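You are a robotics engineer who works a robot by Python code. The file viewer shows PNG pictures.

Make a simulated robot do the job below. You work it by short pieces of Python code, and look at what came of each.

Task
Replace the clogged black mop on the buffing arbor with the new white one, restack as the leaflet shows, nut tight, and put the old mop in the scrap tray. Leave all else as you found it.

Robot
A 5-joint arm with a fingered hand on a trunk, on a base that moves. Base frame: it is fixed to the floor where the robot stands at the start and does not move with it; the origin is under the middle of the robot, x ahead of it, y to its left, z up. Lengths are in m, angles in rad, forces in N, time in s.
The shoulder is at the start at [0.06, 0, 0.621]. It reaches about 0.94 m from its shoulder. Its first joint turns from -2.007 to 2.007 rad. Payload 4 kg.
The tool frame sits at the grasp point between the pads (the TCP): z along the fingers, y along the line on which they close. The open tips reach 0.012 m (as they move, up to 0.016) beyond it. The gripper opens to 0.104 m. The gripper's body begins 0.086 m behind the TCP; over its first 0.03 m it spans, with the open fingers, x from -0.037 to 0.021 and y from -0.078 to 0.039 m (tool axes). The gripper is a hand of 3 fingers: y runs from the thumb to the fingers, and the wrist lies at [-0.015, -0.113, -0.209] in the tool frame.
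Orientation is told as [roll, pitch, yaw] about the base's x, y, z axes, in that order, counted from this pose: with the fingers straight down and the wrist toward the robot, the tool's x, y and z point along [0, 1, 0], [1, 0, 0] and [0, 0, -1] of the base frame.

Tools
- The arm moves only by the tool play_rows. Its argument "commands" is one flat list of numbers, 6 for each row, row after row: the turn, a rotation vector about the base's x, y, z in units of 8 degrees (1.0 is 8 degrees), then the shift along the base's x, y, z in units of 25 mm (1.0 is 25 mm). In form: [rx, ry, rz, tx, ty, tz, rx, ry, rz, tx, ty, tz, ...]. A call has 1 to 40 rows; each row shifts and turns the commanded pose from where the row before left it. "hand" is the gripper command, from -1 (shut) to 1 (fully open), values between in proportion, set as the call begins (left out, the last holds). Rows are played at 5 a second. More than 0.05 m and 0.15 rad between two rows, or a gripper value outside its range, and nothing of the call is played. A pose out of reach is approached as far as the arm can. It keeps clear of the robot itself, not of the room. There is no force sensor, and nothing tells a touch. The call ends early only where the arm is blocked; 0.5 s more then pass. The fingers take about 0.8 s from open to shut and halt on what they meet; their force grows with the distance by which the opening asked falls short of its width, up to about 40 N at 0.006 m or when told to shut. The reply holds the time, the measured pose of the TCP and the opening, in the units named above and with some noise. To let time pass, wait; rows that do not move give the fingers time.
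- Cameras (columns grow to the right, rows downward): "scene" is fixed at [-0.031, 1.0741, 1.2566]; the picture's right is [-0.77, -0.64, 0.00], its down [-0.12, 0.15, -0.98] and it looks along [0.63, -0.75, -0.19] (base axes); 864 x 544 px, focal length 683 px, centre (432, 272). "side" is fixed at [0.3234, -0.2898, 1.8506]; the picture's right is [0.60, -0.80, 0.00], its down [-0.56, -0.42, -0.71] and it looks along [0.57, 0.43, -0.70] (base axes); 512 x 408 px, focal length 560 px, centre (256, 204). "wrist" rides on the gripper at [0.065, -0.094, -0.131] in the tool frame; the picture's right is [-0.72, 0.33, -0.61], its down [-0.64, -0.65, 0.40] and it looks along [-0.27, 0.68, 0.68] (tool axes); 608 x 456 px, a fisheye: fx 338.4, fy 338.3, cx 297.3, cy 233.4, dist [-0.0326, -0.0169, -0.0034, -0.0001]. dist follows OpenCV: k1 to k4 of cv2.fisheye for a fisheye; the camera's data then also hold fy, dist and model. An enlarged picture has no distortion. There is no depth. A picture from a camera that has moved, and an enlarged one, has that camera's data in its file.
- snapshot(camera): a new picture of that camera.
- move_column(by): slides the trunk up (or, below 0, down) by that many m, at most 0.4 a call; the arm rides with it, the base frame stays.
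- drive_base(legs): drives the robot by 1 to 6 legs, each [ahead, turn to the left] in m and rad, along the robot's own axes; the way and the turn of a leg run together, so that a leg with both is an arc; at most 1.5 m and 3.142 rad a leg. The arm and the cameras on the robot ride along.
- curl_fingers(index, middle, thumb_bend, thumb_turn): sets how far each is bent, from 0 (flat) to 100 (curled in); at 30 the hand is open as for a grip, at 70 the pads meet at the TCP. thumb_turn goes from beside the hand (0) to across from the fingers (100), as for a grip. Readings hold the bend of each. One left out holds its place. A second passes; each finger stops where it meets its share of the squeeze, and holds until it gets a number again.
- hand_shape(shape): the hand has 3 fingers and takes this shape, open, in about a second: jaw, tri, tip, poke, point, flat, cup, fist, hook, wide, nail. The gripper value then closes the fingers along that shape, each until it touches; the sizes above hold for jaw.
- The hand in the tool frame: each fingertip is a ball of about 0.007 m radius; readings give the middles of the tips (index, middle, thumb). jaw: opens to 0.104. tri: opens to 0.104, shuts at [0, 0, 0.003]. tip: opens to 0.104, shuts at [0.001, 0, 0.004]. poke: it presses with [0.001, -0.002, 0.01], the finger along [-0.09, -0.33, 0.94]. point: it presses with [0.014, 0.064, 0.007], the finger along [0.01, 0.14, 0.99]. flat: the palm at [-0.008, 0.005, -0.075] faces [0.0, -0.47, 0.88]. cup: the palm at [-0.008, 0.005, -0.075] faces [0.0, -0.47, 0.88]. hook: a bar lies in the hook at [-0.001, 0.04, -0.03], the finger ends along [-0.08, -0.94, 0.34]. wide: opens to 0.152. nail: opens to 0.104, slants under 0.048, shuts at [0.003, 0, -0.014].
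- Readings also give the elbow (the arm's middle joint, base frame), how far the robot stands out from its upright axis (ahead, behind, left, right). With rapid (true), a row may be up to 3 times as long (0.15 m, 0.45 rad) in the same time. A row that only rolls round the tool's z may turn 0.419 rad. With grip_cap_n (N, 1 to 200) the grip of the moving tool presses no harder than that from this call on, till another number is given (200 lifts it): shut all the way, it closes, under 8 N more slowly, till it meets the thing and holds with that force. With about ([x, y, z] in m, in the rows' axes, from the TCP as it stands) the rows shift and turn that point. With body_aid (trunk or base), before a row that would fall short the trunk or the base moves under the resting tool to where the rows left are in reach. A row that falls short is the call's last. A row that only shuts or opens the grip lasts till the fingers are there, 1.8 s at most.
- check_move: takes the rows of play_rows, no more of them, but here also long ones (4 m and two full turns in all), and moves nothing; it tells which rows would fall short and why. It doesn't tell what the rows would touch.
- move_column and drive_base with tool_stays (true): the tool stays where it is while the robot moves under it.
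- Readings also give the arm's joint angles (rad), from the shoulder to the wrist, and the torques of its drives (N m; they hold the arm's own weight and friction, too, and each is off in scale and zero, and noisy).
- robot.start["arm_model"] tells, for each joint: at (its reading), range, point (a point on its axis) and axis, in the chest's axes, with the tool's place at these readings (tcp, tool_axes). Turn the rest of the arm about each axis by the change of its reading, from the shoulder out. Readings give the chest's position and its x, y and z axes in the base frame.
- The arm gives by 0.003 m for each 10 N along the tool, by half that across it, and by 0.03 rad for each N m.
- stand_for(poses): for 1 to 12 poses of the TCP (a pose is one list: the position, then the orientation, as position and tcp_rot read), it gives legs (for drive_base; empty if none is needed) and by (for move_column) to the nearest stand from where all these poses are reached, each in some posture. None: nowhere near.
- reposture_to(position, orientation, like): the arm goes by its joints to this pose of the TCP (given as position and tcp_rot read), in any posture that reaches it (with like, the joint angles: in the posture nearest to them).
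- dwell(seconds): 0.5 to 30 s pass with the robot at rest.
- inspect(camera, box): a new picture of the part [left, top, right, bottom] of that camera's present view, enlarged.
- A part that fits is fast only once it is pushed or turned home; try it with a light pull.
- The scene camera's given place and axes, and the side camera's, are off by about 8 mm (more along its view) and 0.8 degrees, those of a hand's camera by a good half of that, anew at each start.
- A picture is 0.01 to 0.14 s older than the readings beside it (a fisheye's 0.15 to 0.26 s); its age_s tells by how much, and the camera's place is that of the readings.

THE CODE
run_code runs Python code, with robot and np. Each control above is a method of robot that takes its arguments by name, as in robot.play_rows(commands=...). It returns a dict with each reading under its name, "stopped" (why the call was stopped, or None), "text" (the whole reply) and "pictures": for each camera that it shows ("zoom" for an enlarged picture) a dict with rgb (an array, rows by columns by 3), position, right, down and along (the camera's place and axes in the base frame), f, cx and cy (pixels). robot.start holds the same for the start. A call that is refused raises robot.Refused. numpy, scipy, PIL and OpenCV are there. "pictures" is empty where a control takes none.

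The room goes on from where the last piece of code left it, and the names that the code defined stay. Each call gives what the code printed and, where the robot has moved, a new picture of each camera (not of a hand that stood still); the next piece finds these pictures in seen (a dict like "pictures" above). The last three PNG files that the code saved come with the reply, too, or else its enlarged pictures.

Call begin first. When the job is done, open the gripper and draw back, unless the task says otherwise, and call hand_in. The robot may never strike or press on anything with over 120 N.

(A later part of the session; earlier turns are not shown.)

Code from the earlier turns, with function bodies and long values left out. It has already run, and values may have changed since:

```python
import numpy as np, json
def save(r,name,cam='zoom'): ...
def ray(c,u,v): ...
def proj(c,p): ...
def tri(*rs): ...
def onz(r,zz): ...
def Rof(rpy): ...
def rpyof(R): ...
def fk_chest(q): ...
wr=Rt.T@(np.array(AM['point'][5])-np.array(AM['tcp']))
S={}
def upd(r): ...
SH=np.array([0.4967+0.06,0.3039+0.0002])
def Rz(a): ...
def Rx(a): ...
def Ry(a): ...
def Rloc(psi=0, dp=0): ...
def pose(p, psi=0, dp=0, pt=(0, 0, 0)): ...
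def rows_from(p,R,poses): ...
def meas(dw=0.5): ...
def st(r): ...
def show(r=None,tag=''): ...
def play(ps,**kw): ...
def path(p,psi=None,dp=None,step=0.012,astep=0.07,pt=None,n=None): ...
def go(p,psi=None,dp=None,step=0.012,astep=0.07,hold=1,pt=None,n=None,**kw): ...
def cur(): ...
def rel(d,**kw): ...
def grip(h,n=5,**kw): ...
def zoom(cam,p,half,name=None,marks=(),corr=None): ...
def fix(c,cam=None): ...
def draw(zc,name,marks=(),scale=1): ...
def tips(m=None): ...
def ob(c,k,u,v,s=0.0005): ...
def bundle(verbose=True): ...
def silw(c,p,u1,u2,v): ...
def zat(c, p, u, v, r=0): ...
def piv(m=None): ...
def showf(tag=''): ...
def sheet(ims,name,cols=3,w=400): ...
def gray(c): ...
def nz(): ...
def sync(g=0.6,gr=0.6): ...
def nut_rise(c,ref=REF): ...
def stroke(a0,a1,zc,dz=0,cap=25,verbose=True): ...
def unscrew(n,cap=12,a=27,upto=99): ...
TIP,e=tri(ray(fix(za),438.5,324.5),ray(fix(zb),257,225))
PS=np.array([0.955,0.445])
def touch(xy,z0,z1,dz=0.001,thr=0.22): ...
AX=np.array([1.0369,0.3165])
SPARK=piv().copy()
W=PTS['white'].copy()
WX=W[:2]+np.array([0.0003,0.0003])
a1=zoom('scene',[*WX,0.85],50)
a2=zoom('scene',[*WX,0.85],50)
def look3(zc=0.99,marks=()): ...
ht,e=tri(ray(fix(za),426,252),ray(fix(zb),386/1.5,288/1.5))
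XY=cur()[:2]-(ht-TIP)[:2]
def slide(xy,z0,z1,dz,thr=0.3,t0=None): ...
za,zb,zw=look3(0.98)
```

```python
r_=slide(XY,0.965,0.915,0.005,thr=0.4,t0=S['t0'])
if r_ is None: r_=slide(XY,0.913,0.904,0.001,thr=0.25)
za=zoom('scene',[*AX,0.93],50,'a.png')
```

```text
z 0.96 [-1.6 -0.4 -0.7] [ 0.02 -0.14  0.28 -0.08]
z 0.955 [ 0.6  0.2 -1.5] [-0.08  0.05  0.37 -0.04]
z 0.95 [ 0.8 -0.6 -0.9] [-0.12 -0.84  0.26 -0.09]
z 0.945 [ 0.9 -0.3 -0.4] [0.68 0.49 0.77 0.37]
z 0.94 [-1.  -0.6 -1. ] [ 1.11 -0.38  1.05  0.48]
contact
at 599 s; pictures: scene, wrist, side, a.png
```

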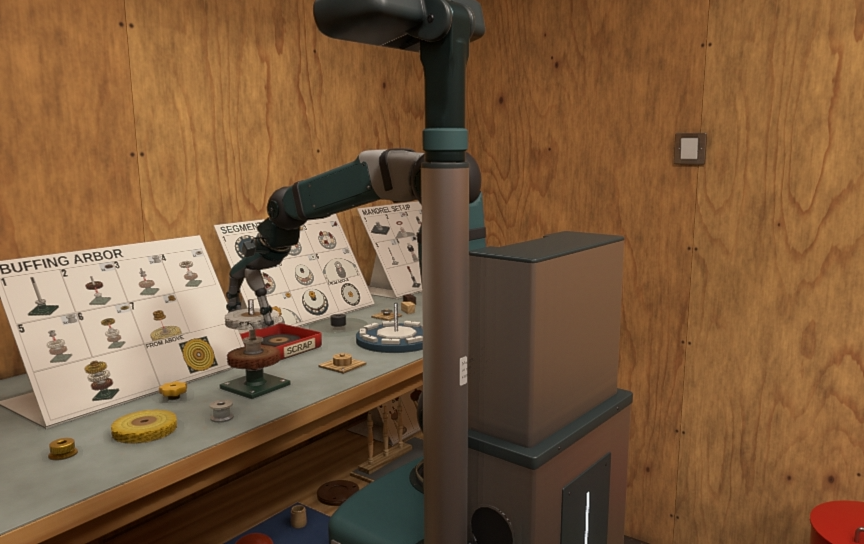

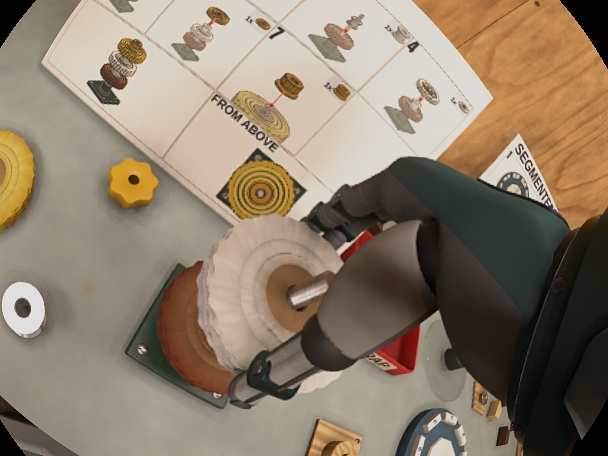

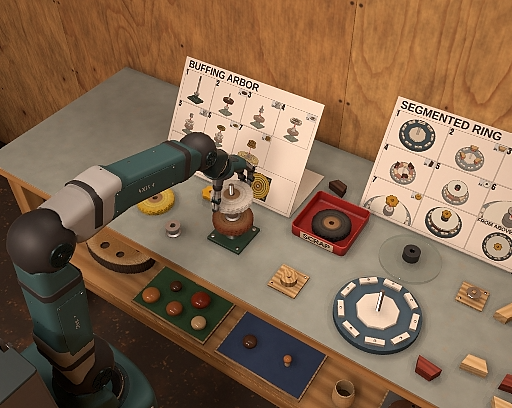

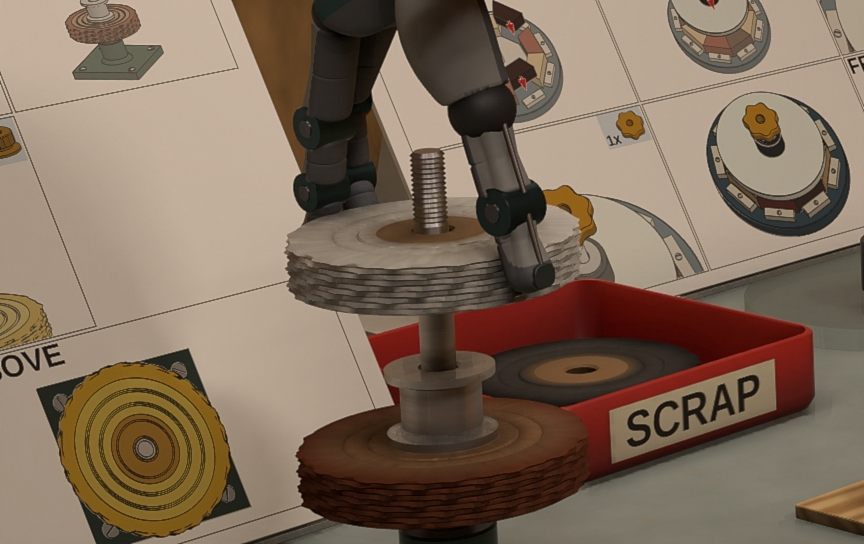

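```python
def force(d,m=None):
    m=m or st(S['r']);p=piv(m);el=np.array(S['r']['elbow']);w=m['p']+m['R']@wr;sh=np.array([*SH,S['r']['chest position'][2]])
    u=np.array([*(w-sh)[:2],0]);u/=np.linalg.norm(u);ax=np.cross([0,0,1],u)
    J=np.array([np.cross([0,0,-1],p-sh),np.cross(ax,p-sh),np.cross(ax,p-el),np.cross(ax,p-w)]);wt=np.array([1/.2,1/.4,1/.25,1/.07])
    return np.linalg.lstsq(J*wt[:,None],-d[[0,1,3,5]]*wt,rcond=None)[0]
def slide(xy,z0,z1,dz,fz=3.0,t0=None,comply=True):
    xy=np.array(xy,float);go([*xy,z0],step=0.004,hold=2)
    if t0 is None: t0=meas()['tq']
    S['t0']=t0
    for zz in np.arange(z0-dz,z1-1e-6,-dz):
        go([*xy,zz],hold=1,step=0.002);m=st(S['r']);F=force(m['tq']-t0)
        print('z',round(zz,4),np.round((piv()-cur())*1000,1),'F',np.round(F,1),xy)
        S['xy']=xy.copy()
        if F[2]>fz or np.linalg.norm(F[:2])>8: print('contact');return zz
        if comply: xy=xy+np.clip(np.where(abs(F[:2])>1,F[:2],0)*0.0002,-0.0006,0.0006)
XY=XY+[0.0007,0.0006]
r_=slide(XY,0.94,0.912,0.004,t0=S['t0'])
if r_ is None: r_=slide(S['xy'],0.912,0.904,0.001,t0=S['t0'])
za=zoom('scene',[*AX,0.93],50,'a.png')
```

```text
z 0.936 [-0.  -0.7 -0.6] F [-0.3  0.   0.3] [1.0382 0.3173]
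z 0.932 [-0.6 -0.2 -0.3] F [-0.5  0.1  0.4] [1.0382 0.3173]
z 0.928 [-1.1  0.4 -1.4] F [ 0.2  0.6 -0.2] [1.0382 0.3173]
z 0.924 [ 0.4 -0.4 -0.3] F [-0.2  0.3 -0.2] [1.0382 0.3173]
z 0.92 [-0.3 -0.5 -1. ] F [-0.4 -0.   0.2] [1.0382 0.3173]
z 0.916 [ 0.4 -0.6 -0.2] F [-0.9 -0.   0.8] [1.0382 0.3173]
z 0.912 [ 1.5 -1.3  0.9] F [-0.4 -0.3  0.3] [1.0382 0.3173]
z 0.911 [0.5 0.6 0.3] F [ 0.2 -0.  -0.2] [1.0382 0.3173]
z 0.91 [0.2 0.4 0.8] F [-0.  -0.4 -0.2] [1.0382 0.3173]
z 0.909 [-0.1 -1.  -0.4] F [ 0.3  0.  -0.3] [1.0382 0.3173]
z 0.908 [-0.1 -1.   0.2] F [ 0.8 -0.1  1.1] [1.0382 0.3173]
z 0.907 [ 0.1 -1.6  0.8] F [0.8 0.9 3.7] [1.0382 0.3173]
contact
at 610 s; pictures: scene, wrist, side, a.png
```

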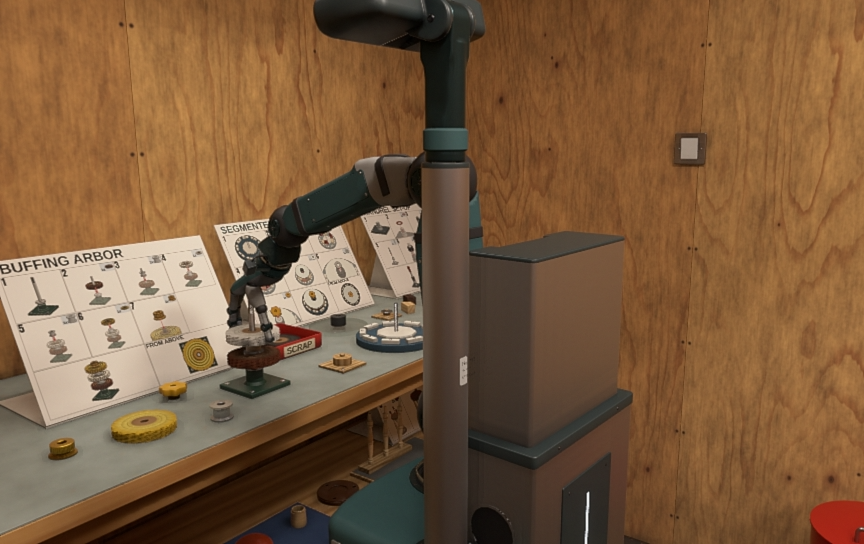

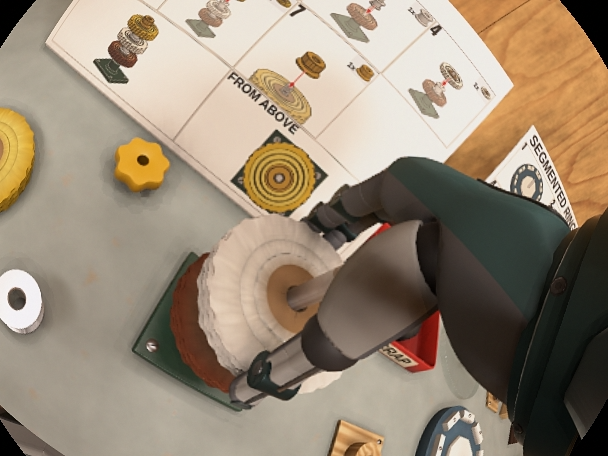

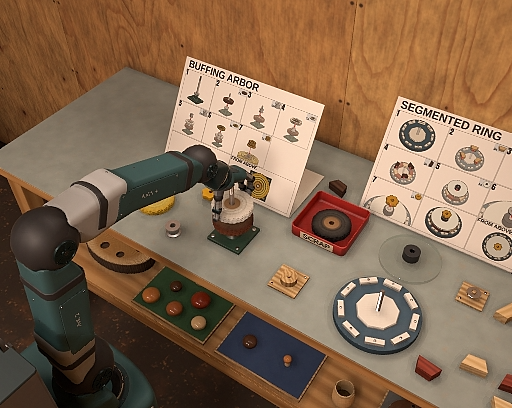

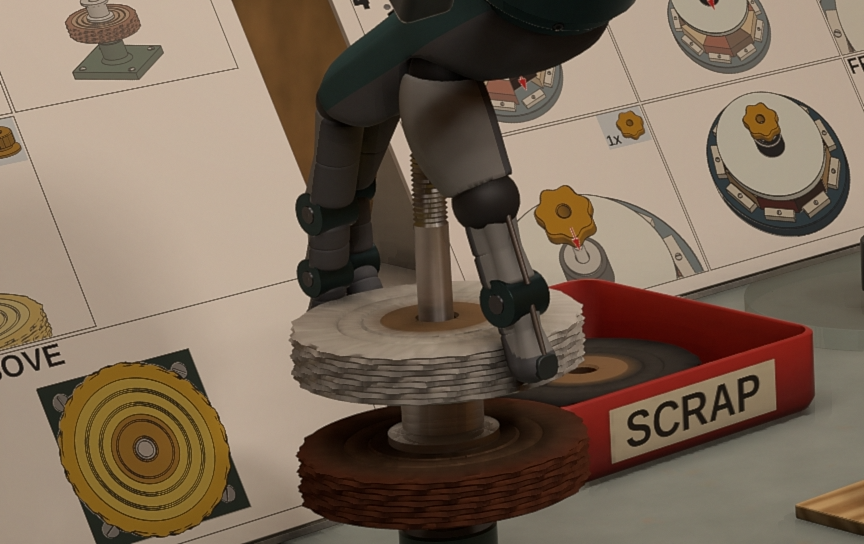

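```python
grip(0.7,n=5);showf('open');go([*S['xy'],0.95],step=0.008);go([*S['xy'],1.03],step=0.014)
c=zoom('scene',[*AX,0.93],45,'a.png')
go([*PS,1.03],step=0.018)
robot.hand_shape(shape='tri');grip(0.15,n=4);S['pt']=np.array([0,0,0.0035])
go([*PS,0.87],step=0.016);meas();print(sync(0.6,0.6))
za=zoom('scene',[*PS,0.82],45,'b.png');zb=zoom('side',[*PS,0.82],34);zw=zoom('wrist',[*PS,0.82],70,'c.png',[[*PS,0.8255]])
```

```text
open piv err [-0.5 -0.  -1.2] rerr [-0.001  0.003  0.003] w 0.1299 tips [[6.3, 70.3, -5.5], [-11.2, 72.2, -4.2], [0.5, -73.1, -6.2]] tq [-0.28 -8.78 -7.41 -0.69  0.05]
(array([-0.6, -2.6, -0.8]), array([ 0.   ,  0.002, -0.002]))
at 623 s; pictures: scene, wrist, side, a.png, b.png, c.png
```

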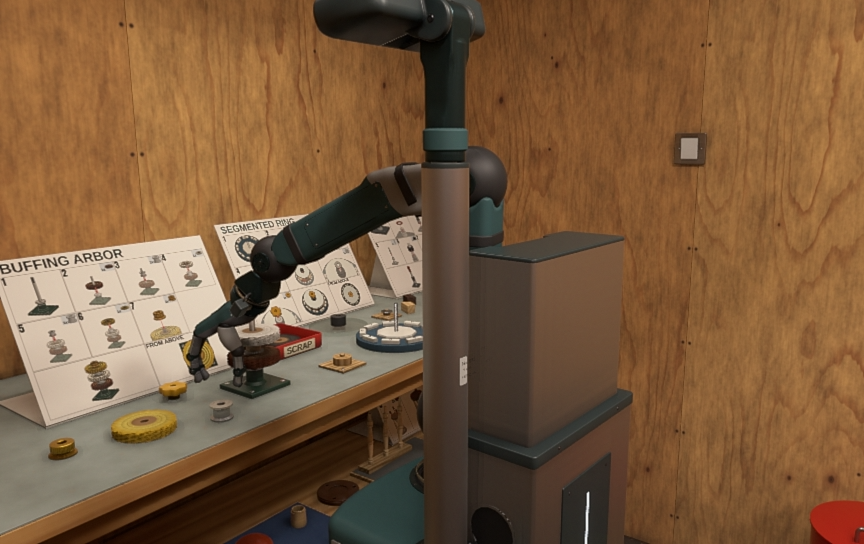

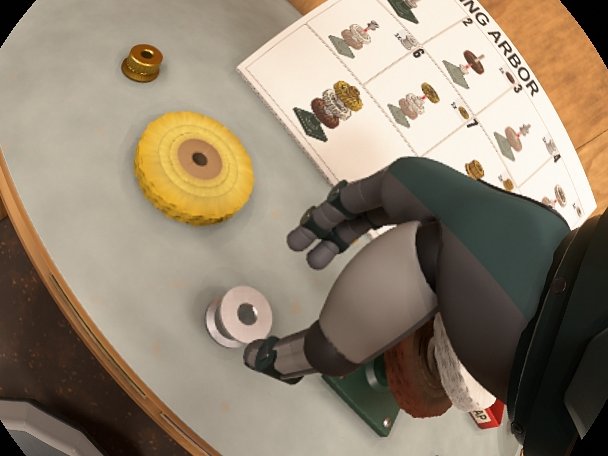

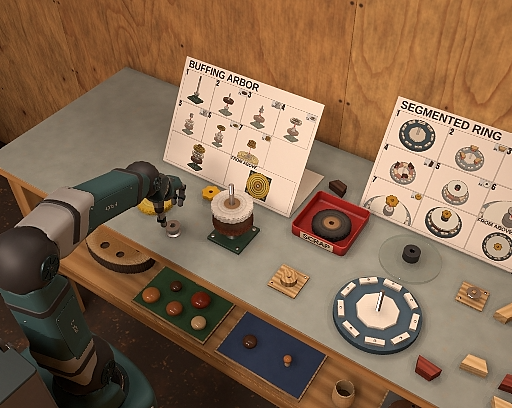

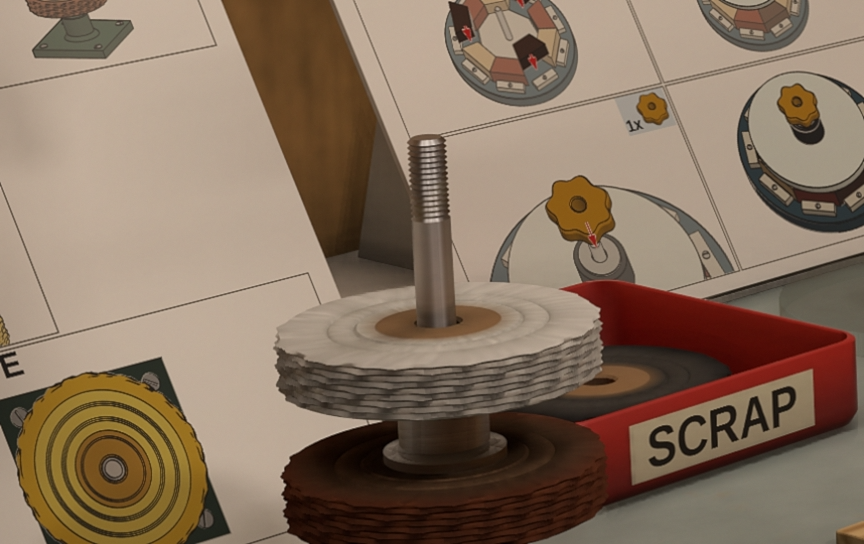

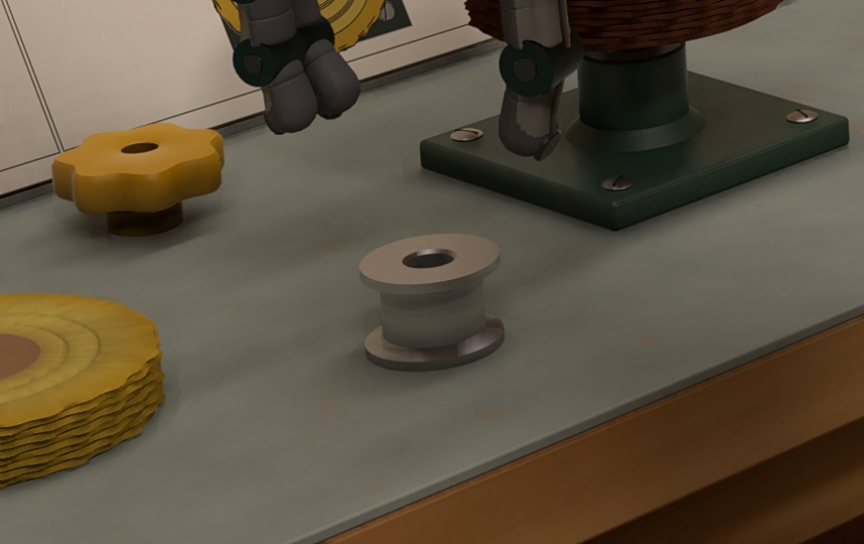

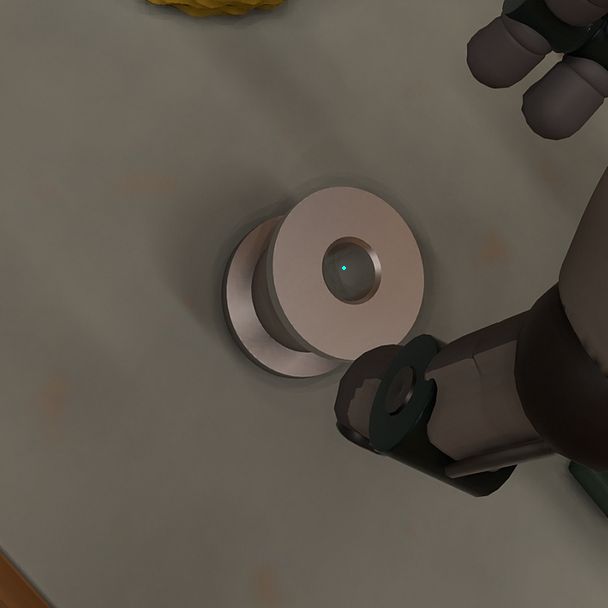

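```python
sp,e=tri(ray(fix(za),428,258.5),ray(fix(zw),351.5,270.5));print(sp,e)
SX=(sp[:2]+SPARK[:2])/2;print(SX)
go([*SX,0.83],step=0.01);meas();sync(0.5,0.5);go([*SX,0.8135],step=0.005,hold=2);showf('open')
grip(-1,n=8,grip_cap_n=10);showf('grip')
rel([0,0,0.02],step=0.004,hold=3);showf('lift')
za=zoom('scene',[*PS,0.83],45,'a.png')
go([*SX,1.02],step=0.016);go([*AX,1.02],step=0.014);meas();print(sync(0.6,0.6))
go([*AX,0.994],step=0.006,hold=2);meas();showf()
za,zb,zw=look3(0.99)
```

```text
[0.958  0.4433 0.8227] [0.0005, 0.0005]
[0.9567 0.4448]
open piv err [ 0.8 -0.8  0.4] rerr [ 0.002  0.003 -0.001] w 0.0598 tips [[8.8, 37.1, 3.9], [-8.8, 37.6, 4.1], [-1.3, -38.0, 3.2]] tq [-0.19 -7.26 -6.94 -0.65  0.05]
grip piv err [ 0.8 -0.9  0.6] rerr [ 0.002  0.003 -0.001] w 0.0 tips [[7.8, 2.2, 3.8], [-9.9, 1.5, 3.6], [-0.5, -4.9, 1.9]] tq [-0.09 -7.43 -6.68 -0.68  0.04]
lift piv err [ 1.   1.3 -1.9] rerr [ 0.002  0.003 -0.001] w 0.0 tips [[7.8, 2.2, 3.8], [-9.9, 1.5, 3.6], [-0.5, -4.9, 1.9]] tq [-0.08 -6.92 -6.89 -0.7   0.08]
(array([-1. ,  0.9, -2.1]), array([-0.001,  0.   ,  0.008]))
 piv err [ 1.6  1.  -1. ] rerr [ 0.001 -0.     0.001] w 0.0 tips [[7.8, 2.2, 3.8], [-9.9, 1.5, 3.6], [-0.5, -4.9, 1.9]] tq [-0.04 -8.54 -7.61 -0.68  0.06]
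at 640 s; pictures: scene, wrist, side, a.png, b.png, c.png
```

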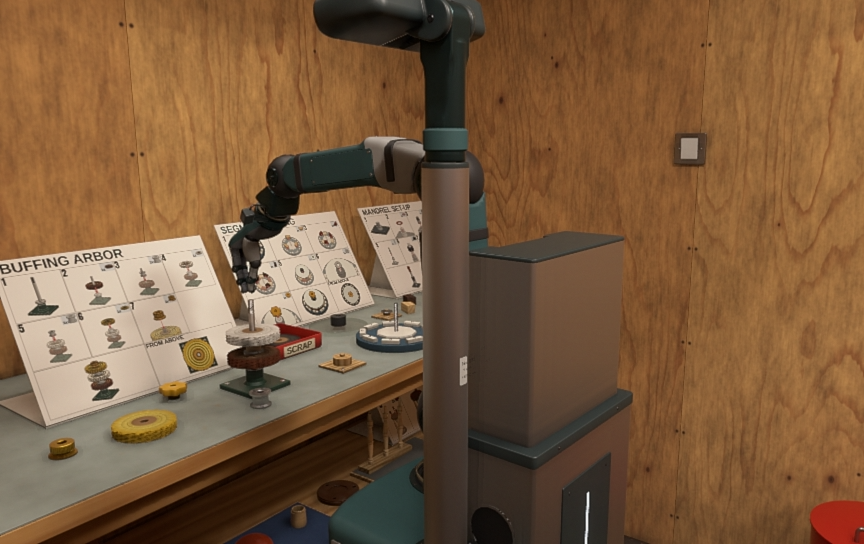

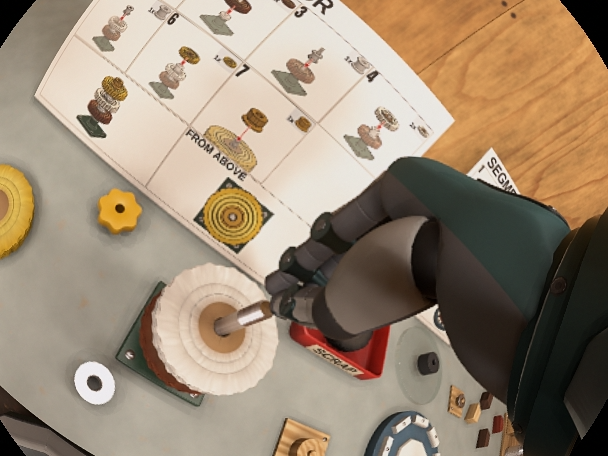

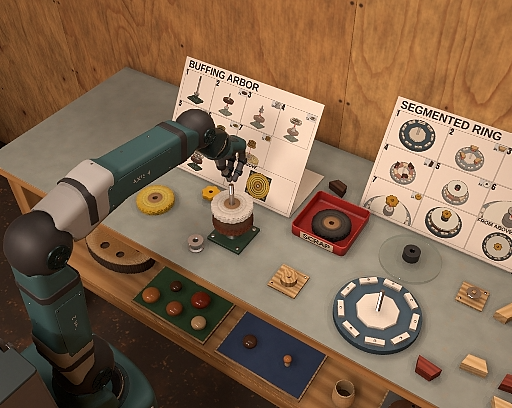

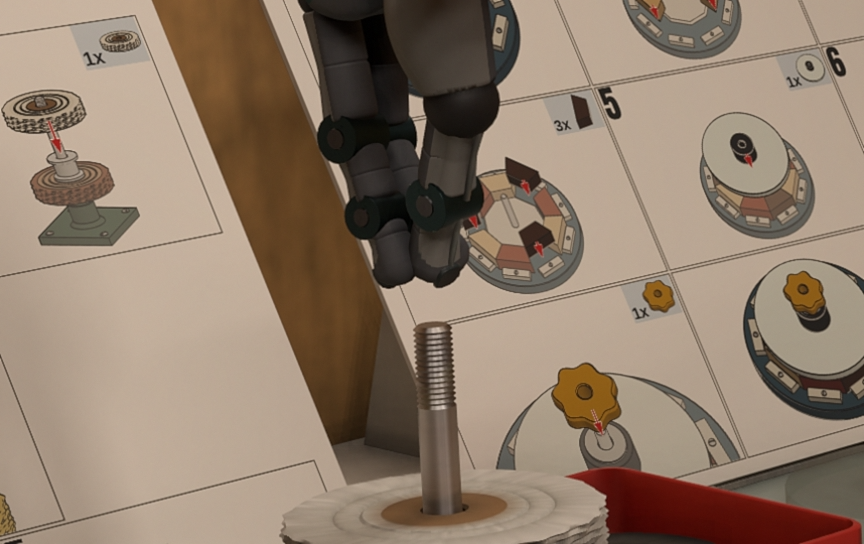

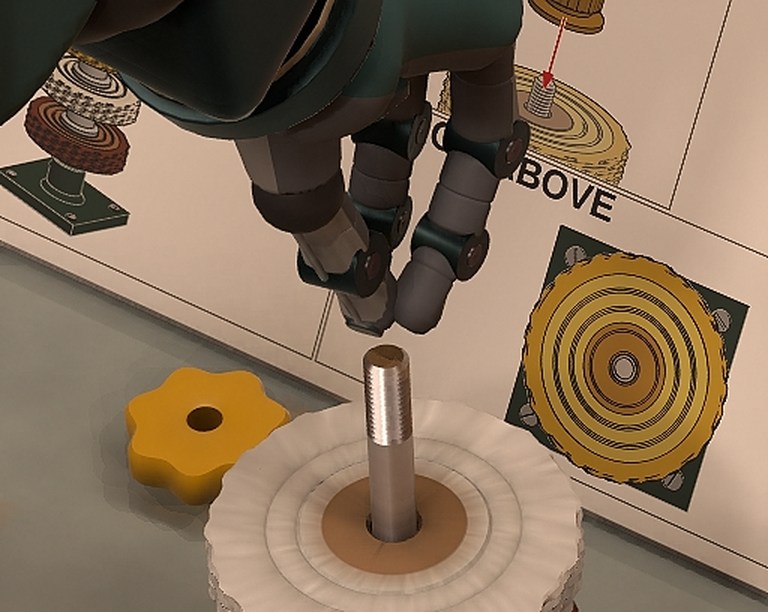

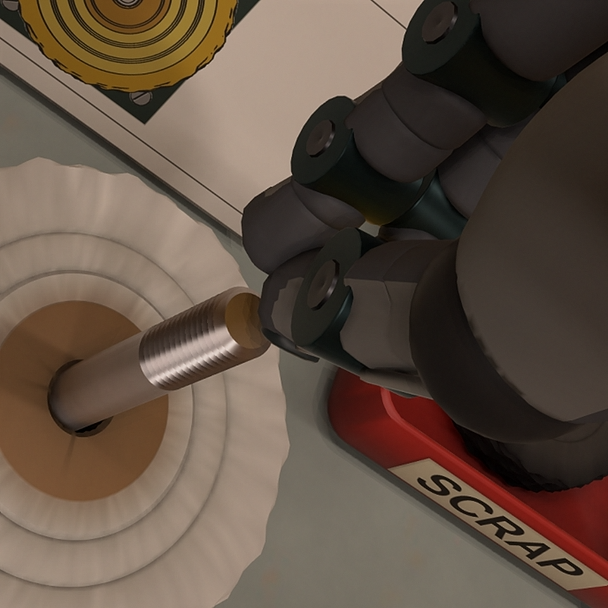

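```python
go([*AX,1.03],step=0.012);grip(0.0,n=4)
go([0.97,0.40,1.03],step=0.014);meas();print(sync(0.6,0.6))
q=np.array([0.95,0.365,0.82])
za=zoom('scene',q,45,'a.png');zb=zoom('side',q,34);draw(zb,'b.png',scale=1.5);zw=zoom('wrist',q,70,'c.png')
```

```text
(array([0.7, 0.5, 1.7]), array([ 0.002, -0.001, -0.002]))
at 646 s; pictures: scene, wrist, side, a.png, b.png, c.png
```

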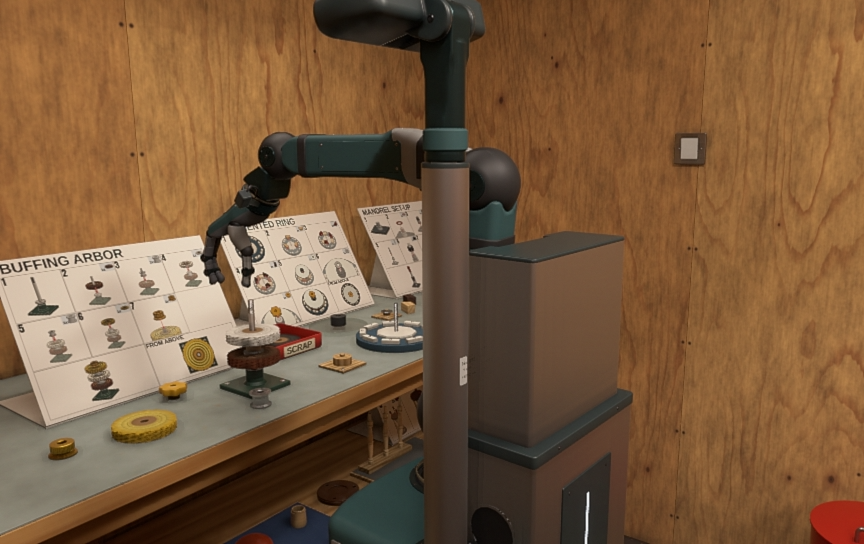

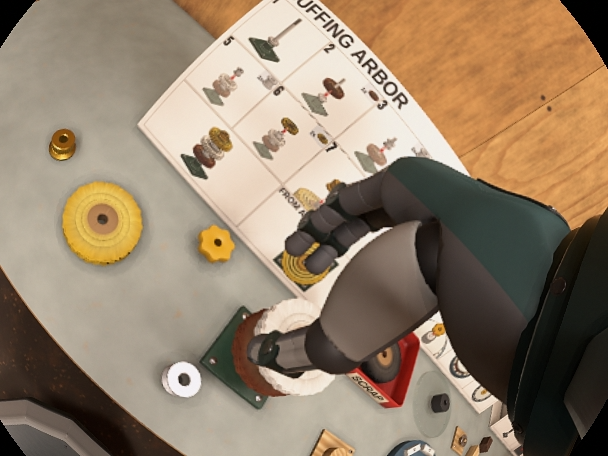

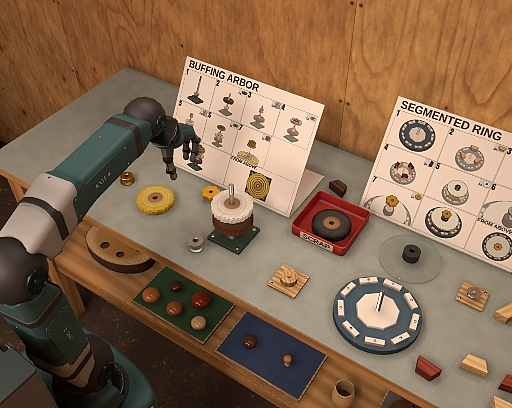

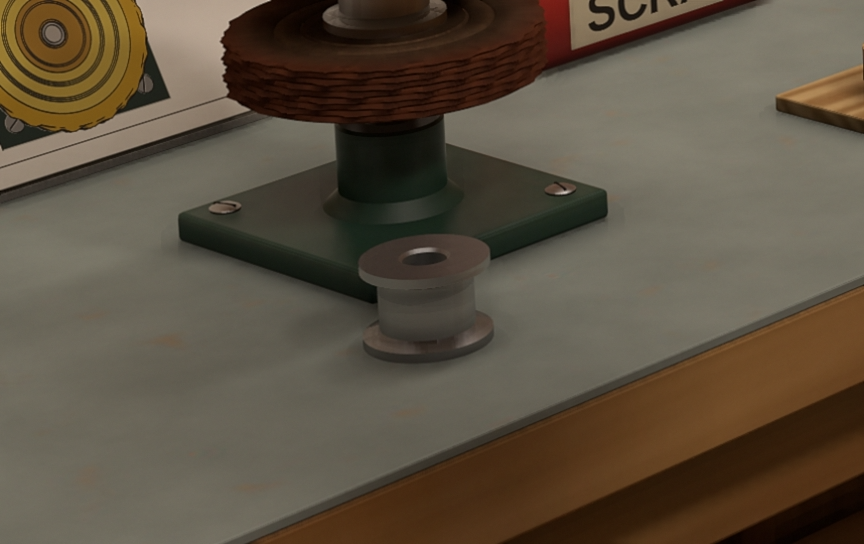

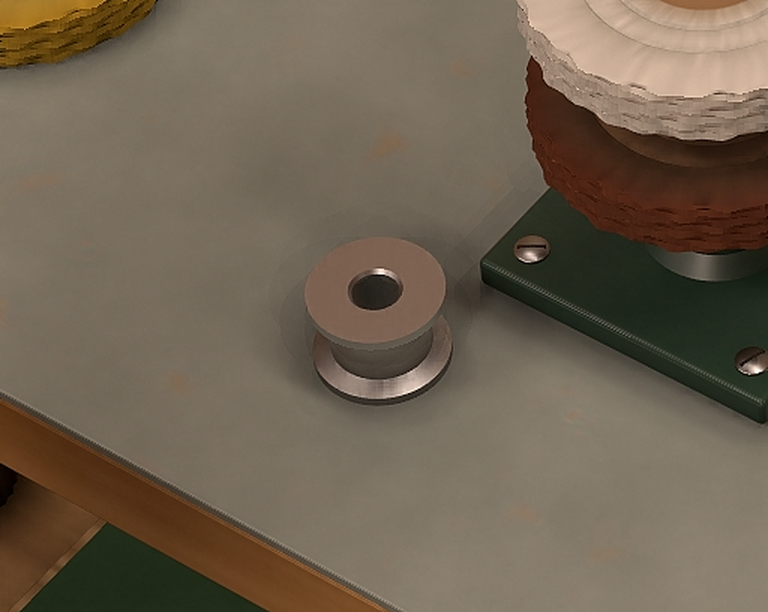

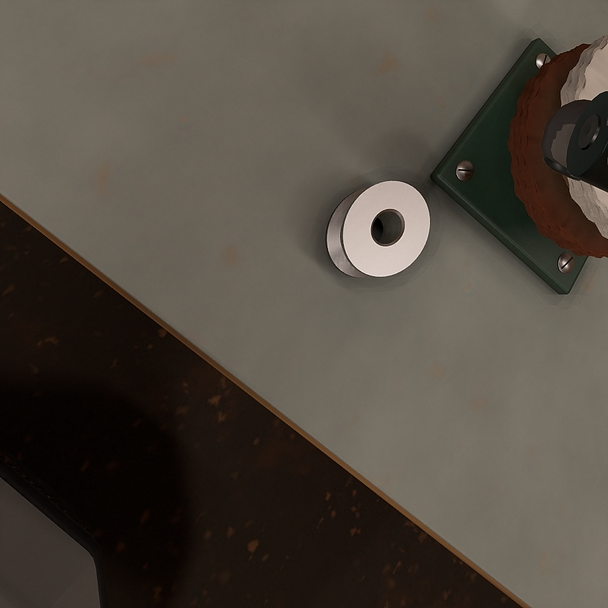

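```python
sp,e=tri(ray(fix(za),424.5,256.5),ray(fix(zb),375.5/1.5,289.5/1.5));print(sp,e)
print(tri(ray(fix(za),424.5,256.5),ray(fix(zb),375.5/1.5,289.5/1.5),ray(fix(zw),387.5,227)))
p,R=pose([sp[0],sp[1],0.813],0,0,S['pt'])
print('arbor axis in tool frame',R.T@(np.array([*AX,0.86])-p))
print('plate corner in tool',R.T@(np.array([0.9853,0.3611,0.808])-p))
print('table edge',onz(ray(fix(zb),0,392/1.5),0.799),onz(ray(fix(zb),400/1.5,611/1.5),0.799))
```

```text
[0.9506 0.367  0.8247] [0.0, 0.0]
(array([0.9506, 0.3661, 0.825 ]), [0.0008, 0.0007, 0.0012])
arbor axis in tool frame [-0.0605  0.0796 -0.0435]
plate corner in tool [-0.01    0.0338  0.0085]
table edge [0.8776 0.4421 0.799 ] [0.8854 0.3048 0.799 ]
at 646 s; pictures: none, as the robot has not moved
```

```python
SX=sp[:2]+np.array([-0.0007,0.0008])
def hv(w,full=0.104): return 2*w/full-1
grip(hv(0.048),n=3)
go([SX[0]-0.012,SX[1]+0.012,0.95],psi=np.radians(8),step=0.014);go([SX[0]-0.012,SX[1]+0.012,0.845],step=0.01);meas();print(sync(0.6,0.6))
go([*SX,0.84],hold=2);meas();print(sync(0.4,0.4));showf()
go([*SX,0.8118],step=0.005,hold=2);meas();showf('down')
q=[*SX,0.83]
za=zoom('scene',q,45,'a.png');zb=zoom('side',q,34);draw(zb,'b.png',scale=1.5);zw=zoom('wrist',piv(),70,'c.png')
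```

```text
(array([11.9,  4.7, 28. ]), array([ 0.039,  0.007, -0.045]))
(array([ 5.2,  2.5, 10.8]), array([ 0.011,  0.001, -0.014]))
 piv err [3.1 1.5 6.5] rerr [ 0.007  0.001 -0.008] w 0.0477 tips [[8.1, 31.7, 3.6], [-8.5, 30.6, 3.4], [0.2, -30.7, 3.6]] tq [-0.09 -5.84 -7.14 -0.65  0.05]
down piv err [3.  3.2 7.3] rerr [ 0.013  0.001 -0.014] w 0.0477 tips [[8.1, 31.7, 3.6], [-8.5, 30.6, 3.4], [0.2, -30.7, 3.6]] tq [-0.07 -6.1  -6.85 -0.69  0.04]
at 655 s; pictures: scene, wrist, side, a.png, b.png, c.png
```

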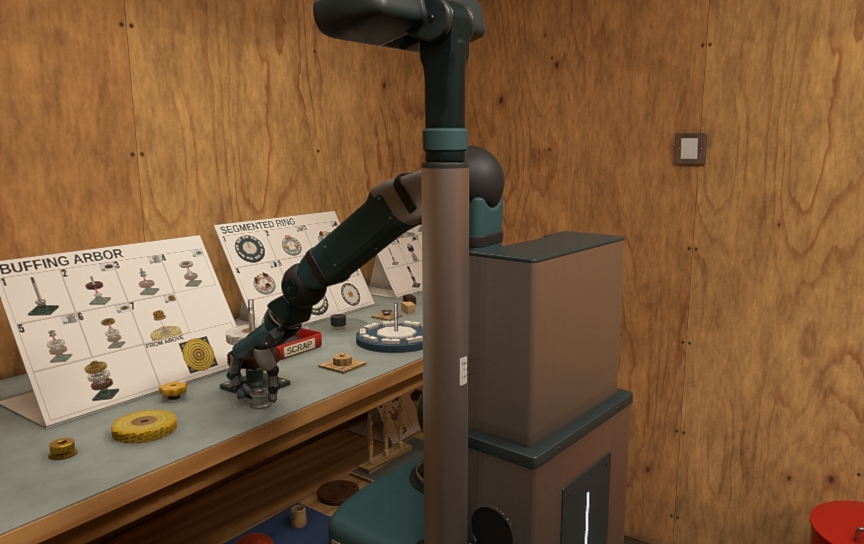

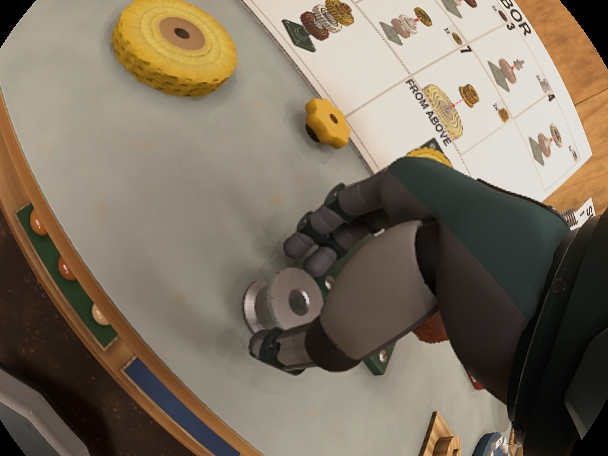

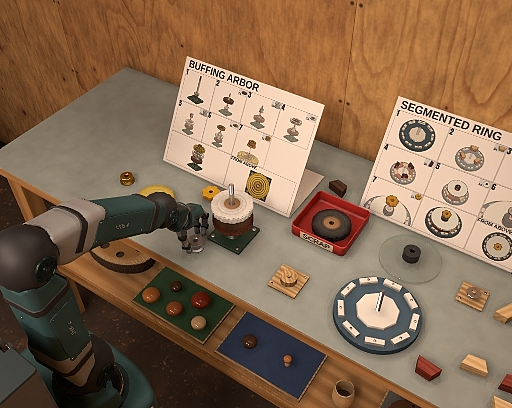

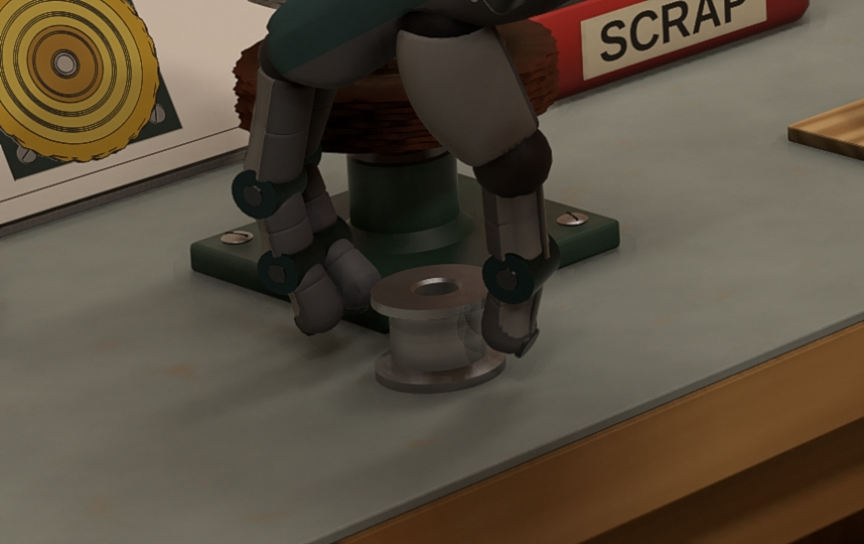

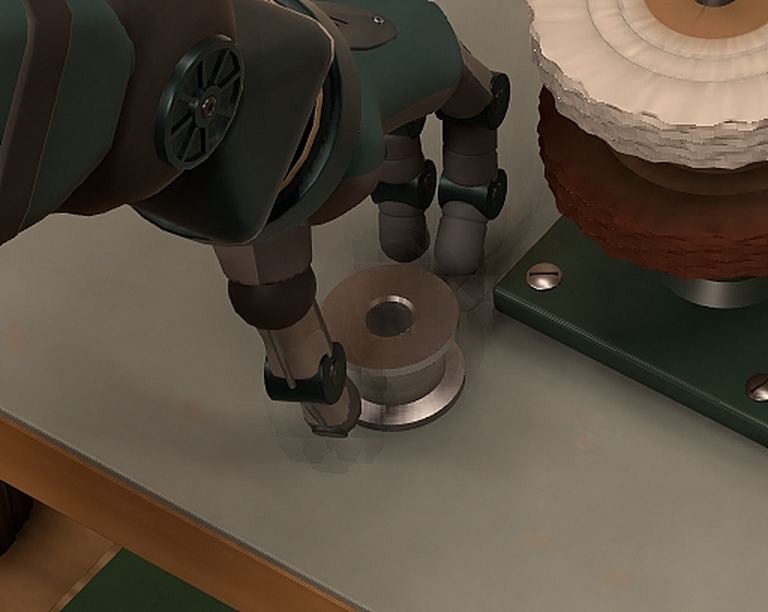

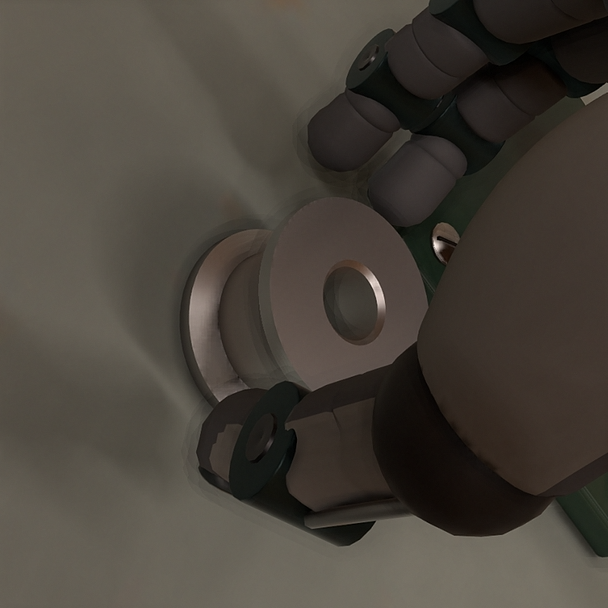

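```python
def play(ps,**kw):
    r=None
    for i in range(0,len(ps),40):
        ch=ps[i:i+40]
        r=robot.play_rows(commands=rows_from(S['p'],S['R'],ch),**kw)
        S['p'],S['R']=ch[-1][0].copy(),ch[-1][1].copy();S['r']=r
        err=np.linalg.norm(np.array(r['position'])-S['p'])
        if r['stopped'] or err>0.006 or 'short' in r['text']:
            print('STOPPED/SHORT',err,r['text']);sync(1,1);raise RuntimeError('stopped')
    return r
meas();print(sync(1,1),st(S['r'])['q'])
go([*SX,0.819],hold=2);meas();print(sync(0.5,0.5))
go([*SX,0.8118],step=0.004,hold=2);meas();showf('down')
za=zoom('scene',q,45,'a.png');zb=zoom('side',q,34);draw(zb,'b.png',scale=1.5);zw=zoom('wrist',piv(),70,'c.png',[piv()+[0,0,0.013]])
```

```text
(array([3. , 3.2, 7.4]), array([ 0.013,  0.001, -0.014])) [-0.148 -0.169  0.     2.37   0.     0.29  -0.152]
(array([ 0.2, -1.9,  0.5]), array([-0.003,  0.006,  0.005]))
down piv err [-0.3 -0.9 -1.3] rerr [-0.003  0.006  0.005] w 0.0477 tips [[8.1, 31.7, 3.6], [-8.5, 30.6, 3.4], [0.2, -30.7, 3.6]] tq [-0.04 -6.44 -6.72 -0.66  0.08]
at 659 s; pictures: scene, wrist, side, a.png, b.png, c.png
```

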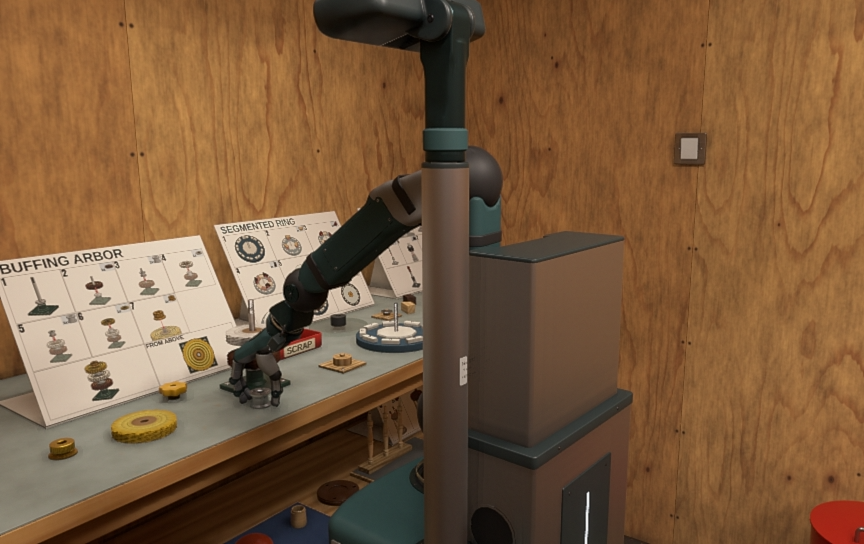

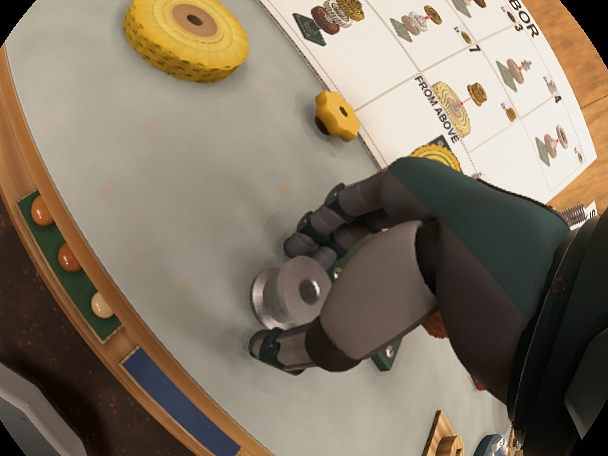

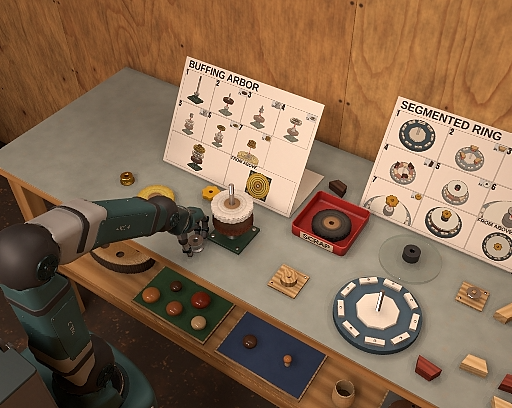

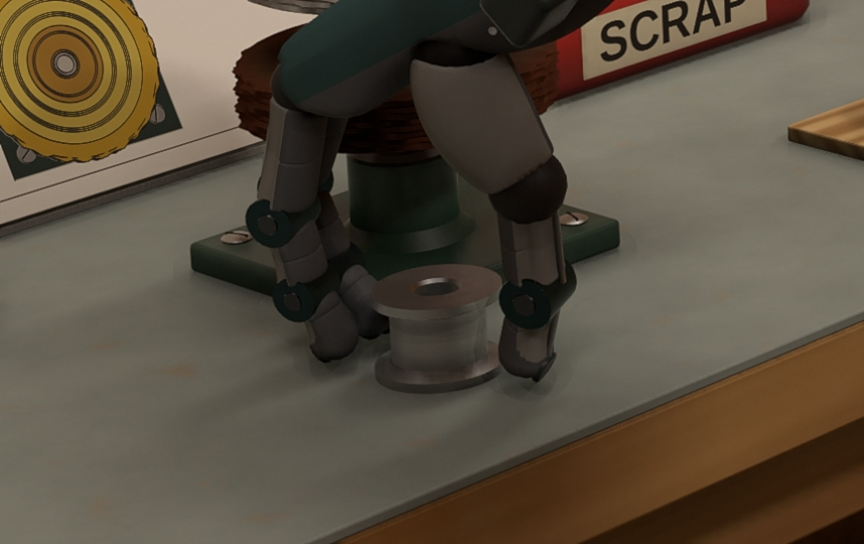

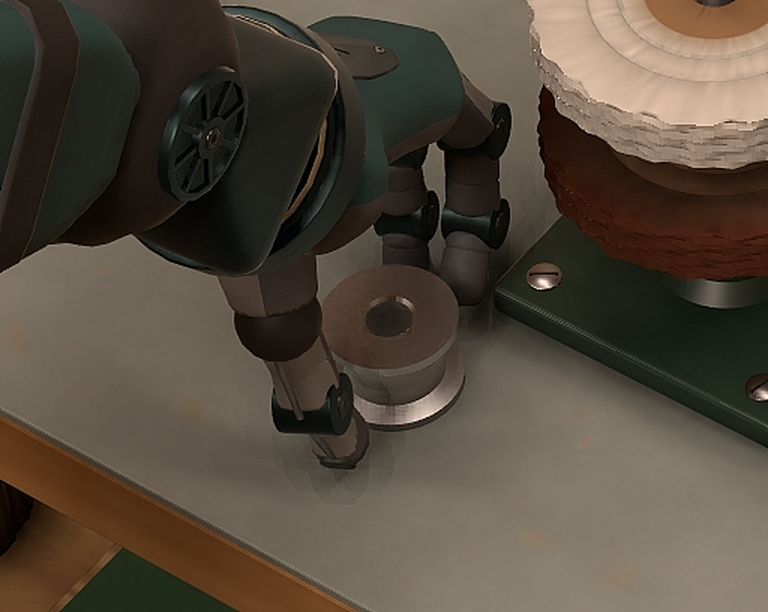

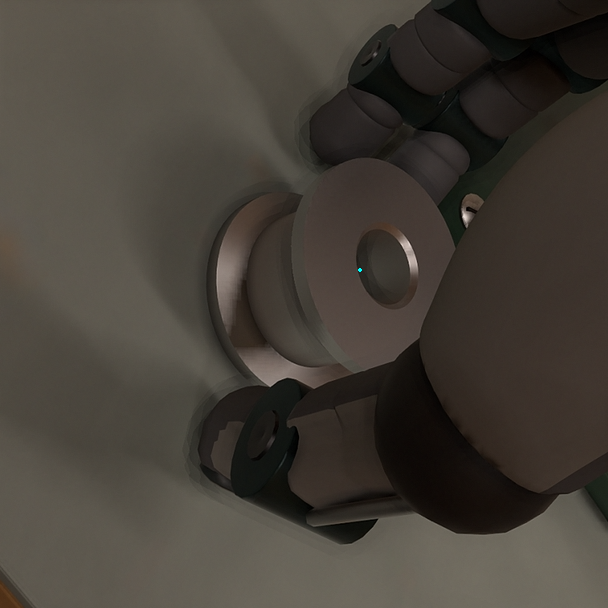

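```python
m=st(S['r']);T=tips()
ti=tri(ray(fix(za),334,338),ray(fix(zb),406/1.5,255/1.5));tm=tri(ray(fix(za),364,314),ray(fix(zb),466/1.5,283/1.5));tt=tri(ray(fix(za),525,357),ray(fix(zb),344/1.5,443/1.5))
for t,T_ in zip((ti,tm,tt),T): print(t,(t[0]-T_)*1000)
c0=np.array([sp[0],sp[1],piv()[2]])
print('spacer centre in tool',m['R'].T@(c0-m['p'])*1000)
print('wrist fixed',[proj(fix(zw),t) for t in T],proj(fix(zw),sp));print('wrist raw',[proj(zw,t) for t in T],proj(zw,sp))
draw(za,'a.png',T);draw(zb,'b.png',T,scale=1.5);draw(zw,'c.png',list(T)+[sp])
```

```text
(array([0.9783, 0.3865, 0.809 ]), [0.002, 0.002]) [ 0.5256  3.048  -0.3314]
(array([0.9838, 0.3692, 0.8081]), [0.0009, 0.0009]) [ 2.4492  1.8914 -3.1866]
(array([0.9199, 0.3585, 0.8073]), [0.0004, 0.0004]) [-0.1259  0.1007 -3.3475]
spacer centre in tool [-0.1564  0.984   3.5099]
wrist fixed [array([336.996 , 135.8467]), array([394.908 , 190.6343]), array([239.7242, 435.8887])] [367.0177 264.5353]
wrist raw [array([338.729 , 134.6517]), array([399.1431, 191.7942]), array([239.307, 451.166])] [372.5035 268.9606]
at 659 s; pictures: a.png, b.png, c.png
```

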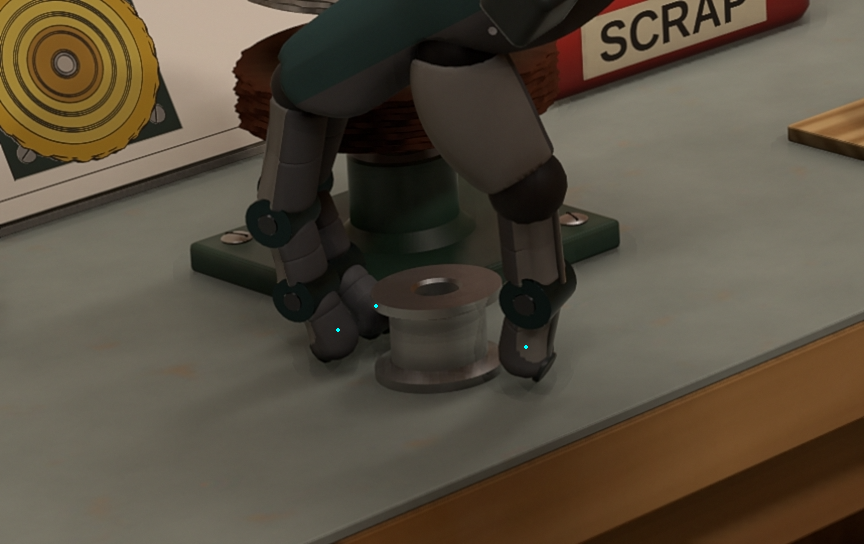

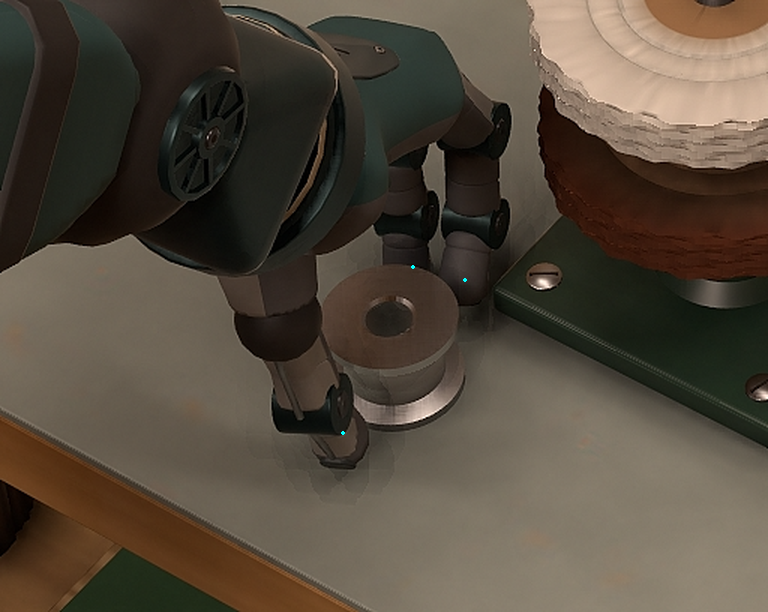

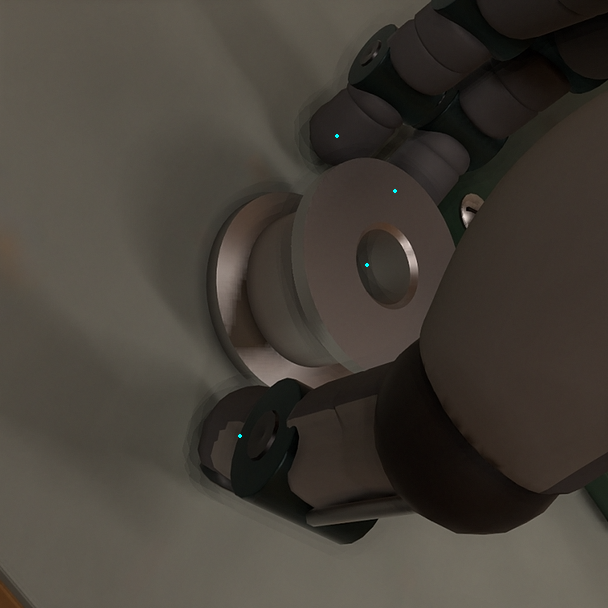

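```python
zs=[]
for w_ in [0.040,0.035,0.031,0.0275]:
    grip(hv(w_),n=5,grip_cap_n=6);showf(w_);zs.append(zoom('wrist',piv(),60))
sheet(zs,'a.png',cols=2,w=500);za=zoom('scene',q,45,'b.png')
```

```text
0.04 piv err [-0.3 -0.9 -1.3] rerr [-0.003  0.006  0.005] w 0.0397 tips [[7.6, 26.8, 4.1], [-8.7, 26.8, 4.4], [0.2, -27.7, 3.3]] tq [-0.12 -6.27 -6.71 -0.67  0.06]
0.035 piv err [-0.3 -0.9 -1.2] rerr [-0.003  0.006  0.005] w 0.0358 tips [[7.9, 24.6, 4.2], [-8.2, 24.0, 4.6], [0.3, -24.9, 2.9]] tq [-0.09 -6.23 -6.68 -0.67  0.05]
0.031 piv err [-0.3 -0.9 -1.2] rerr [-0.003  0.006  0.005] w 0.0331 tips [[8.0, 21.7, 3.5], [-9.0, 22.3, 3.2], [0.2, -23.5, 2.6]] tq [-0.03 -5.99 -6.63 -0.66  0.05]
0.0275 piv err [-0.2 -0.9 -0.9] rerr [-0.002  0.005  0.005] w 0.0264 tips [[9.4, 19.7, 3.8], [-7.6, 19.8, 4.1], [-0.2, -20.9, 2.5]] tq [ 0.02 -5.63 -6.05 -0.51  0.03]
at 665 s; pictures: scene, wrist, side, a.png, b.png
```

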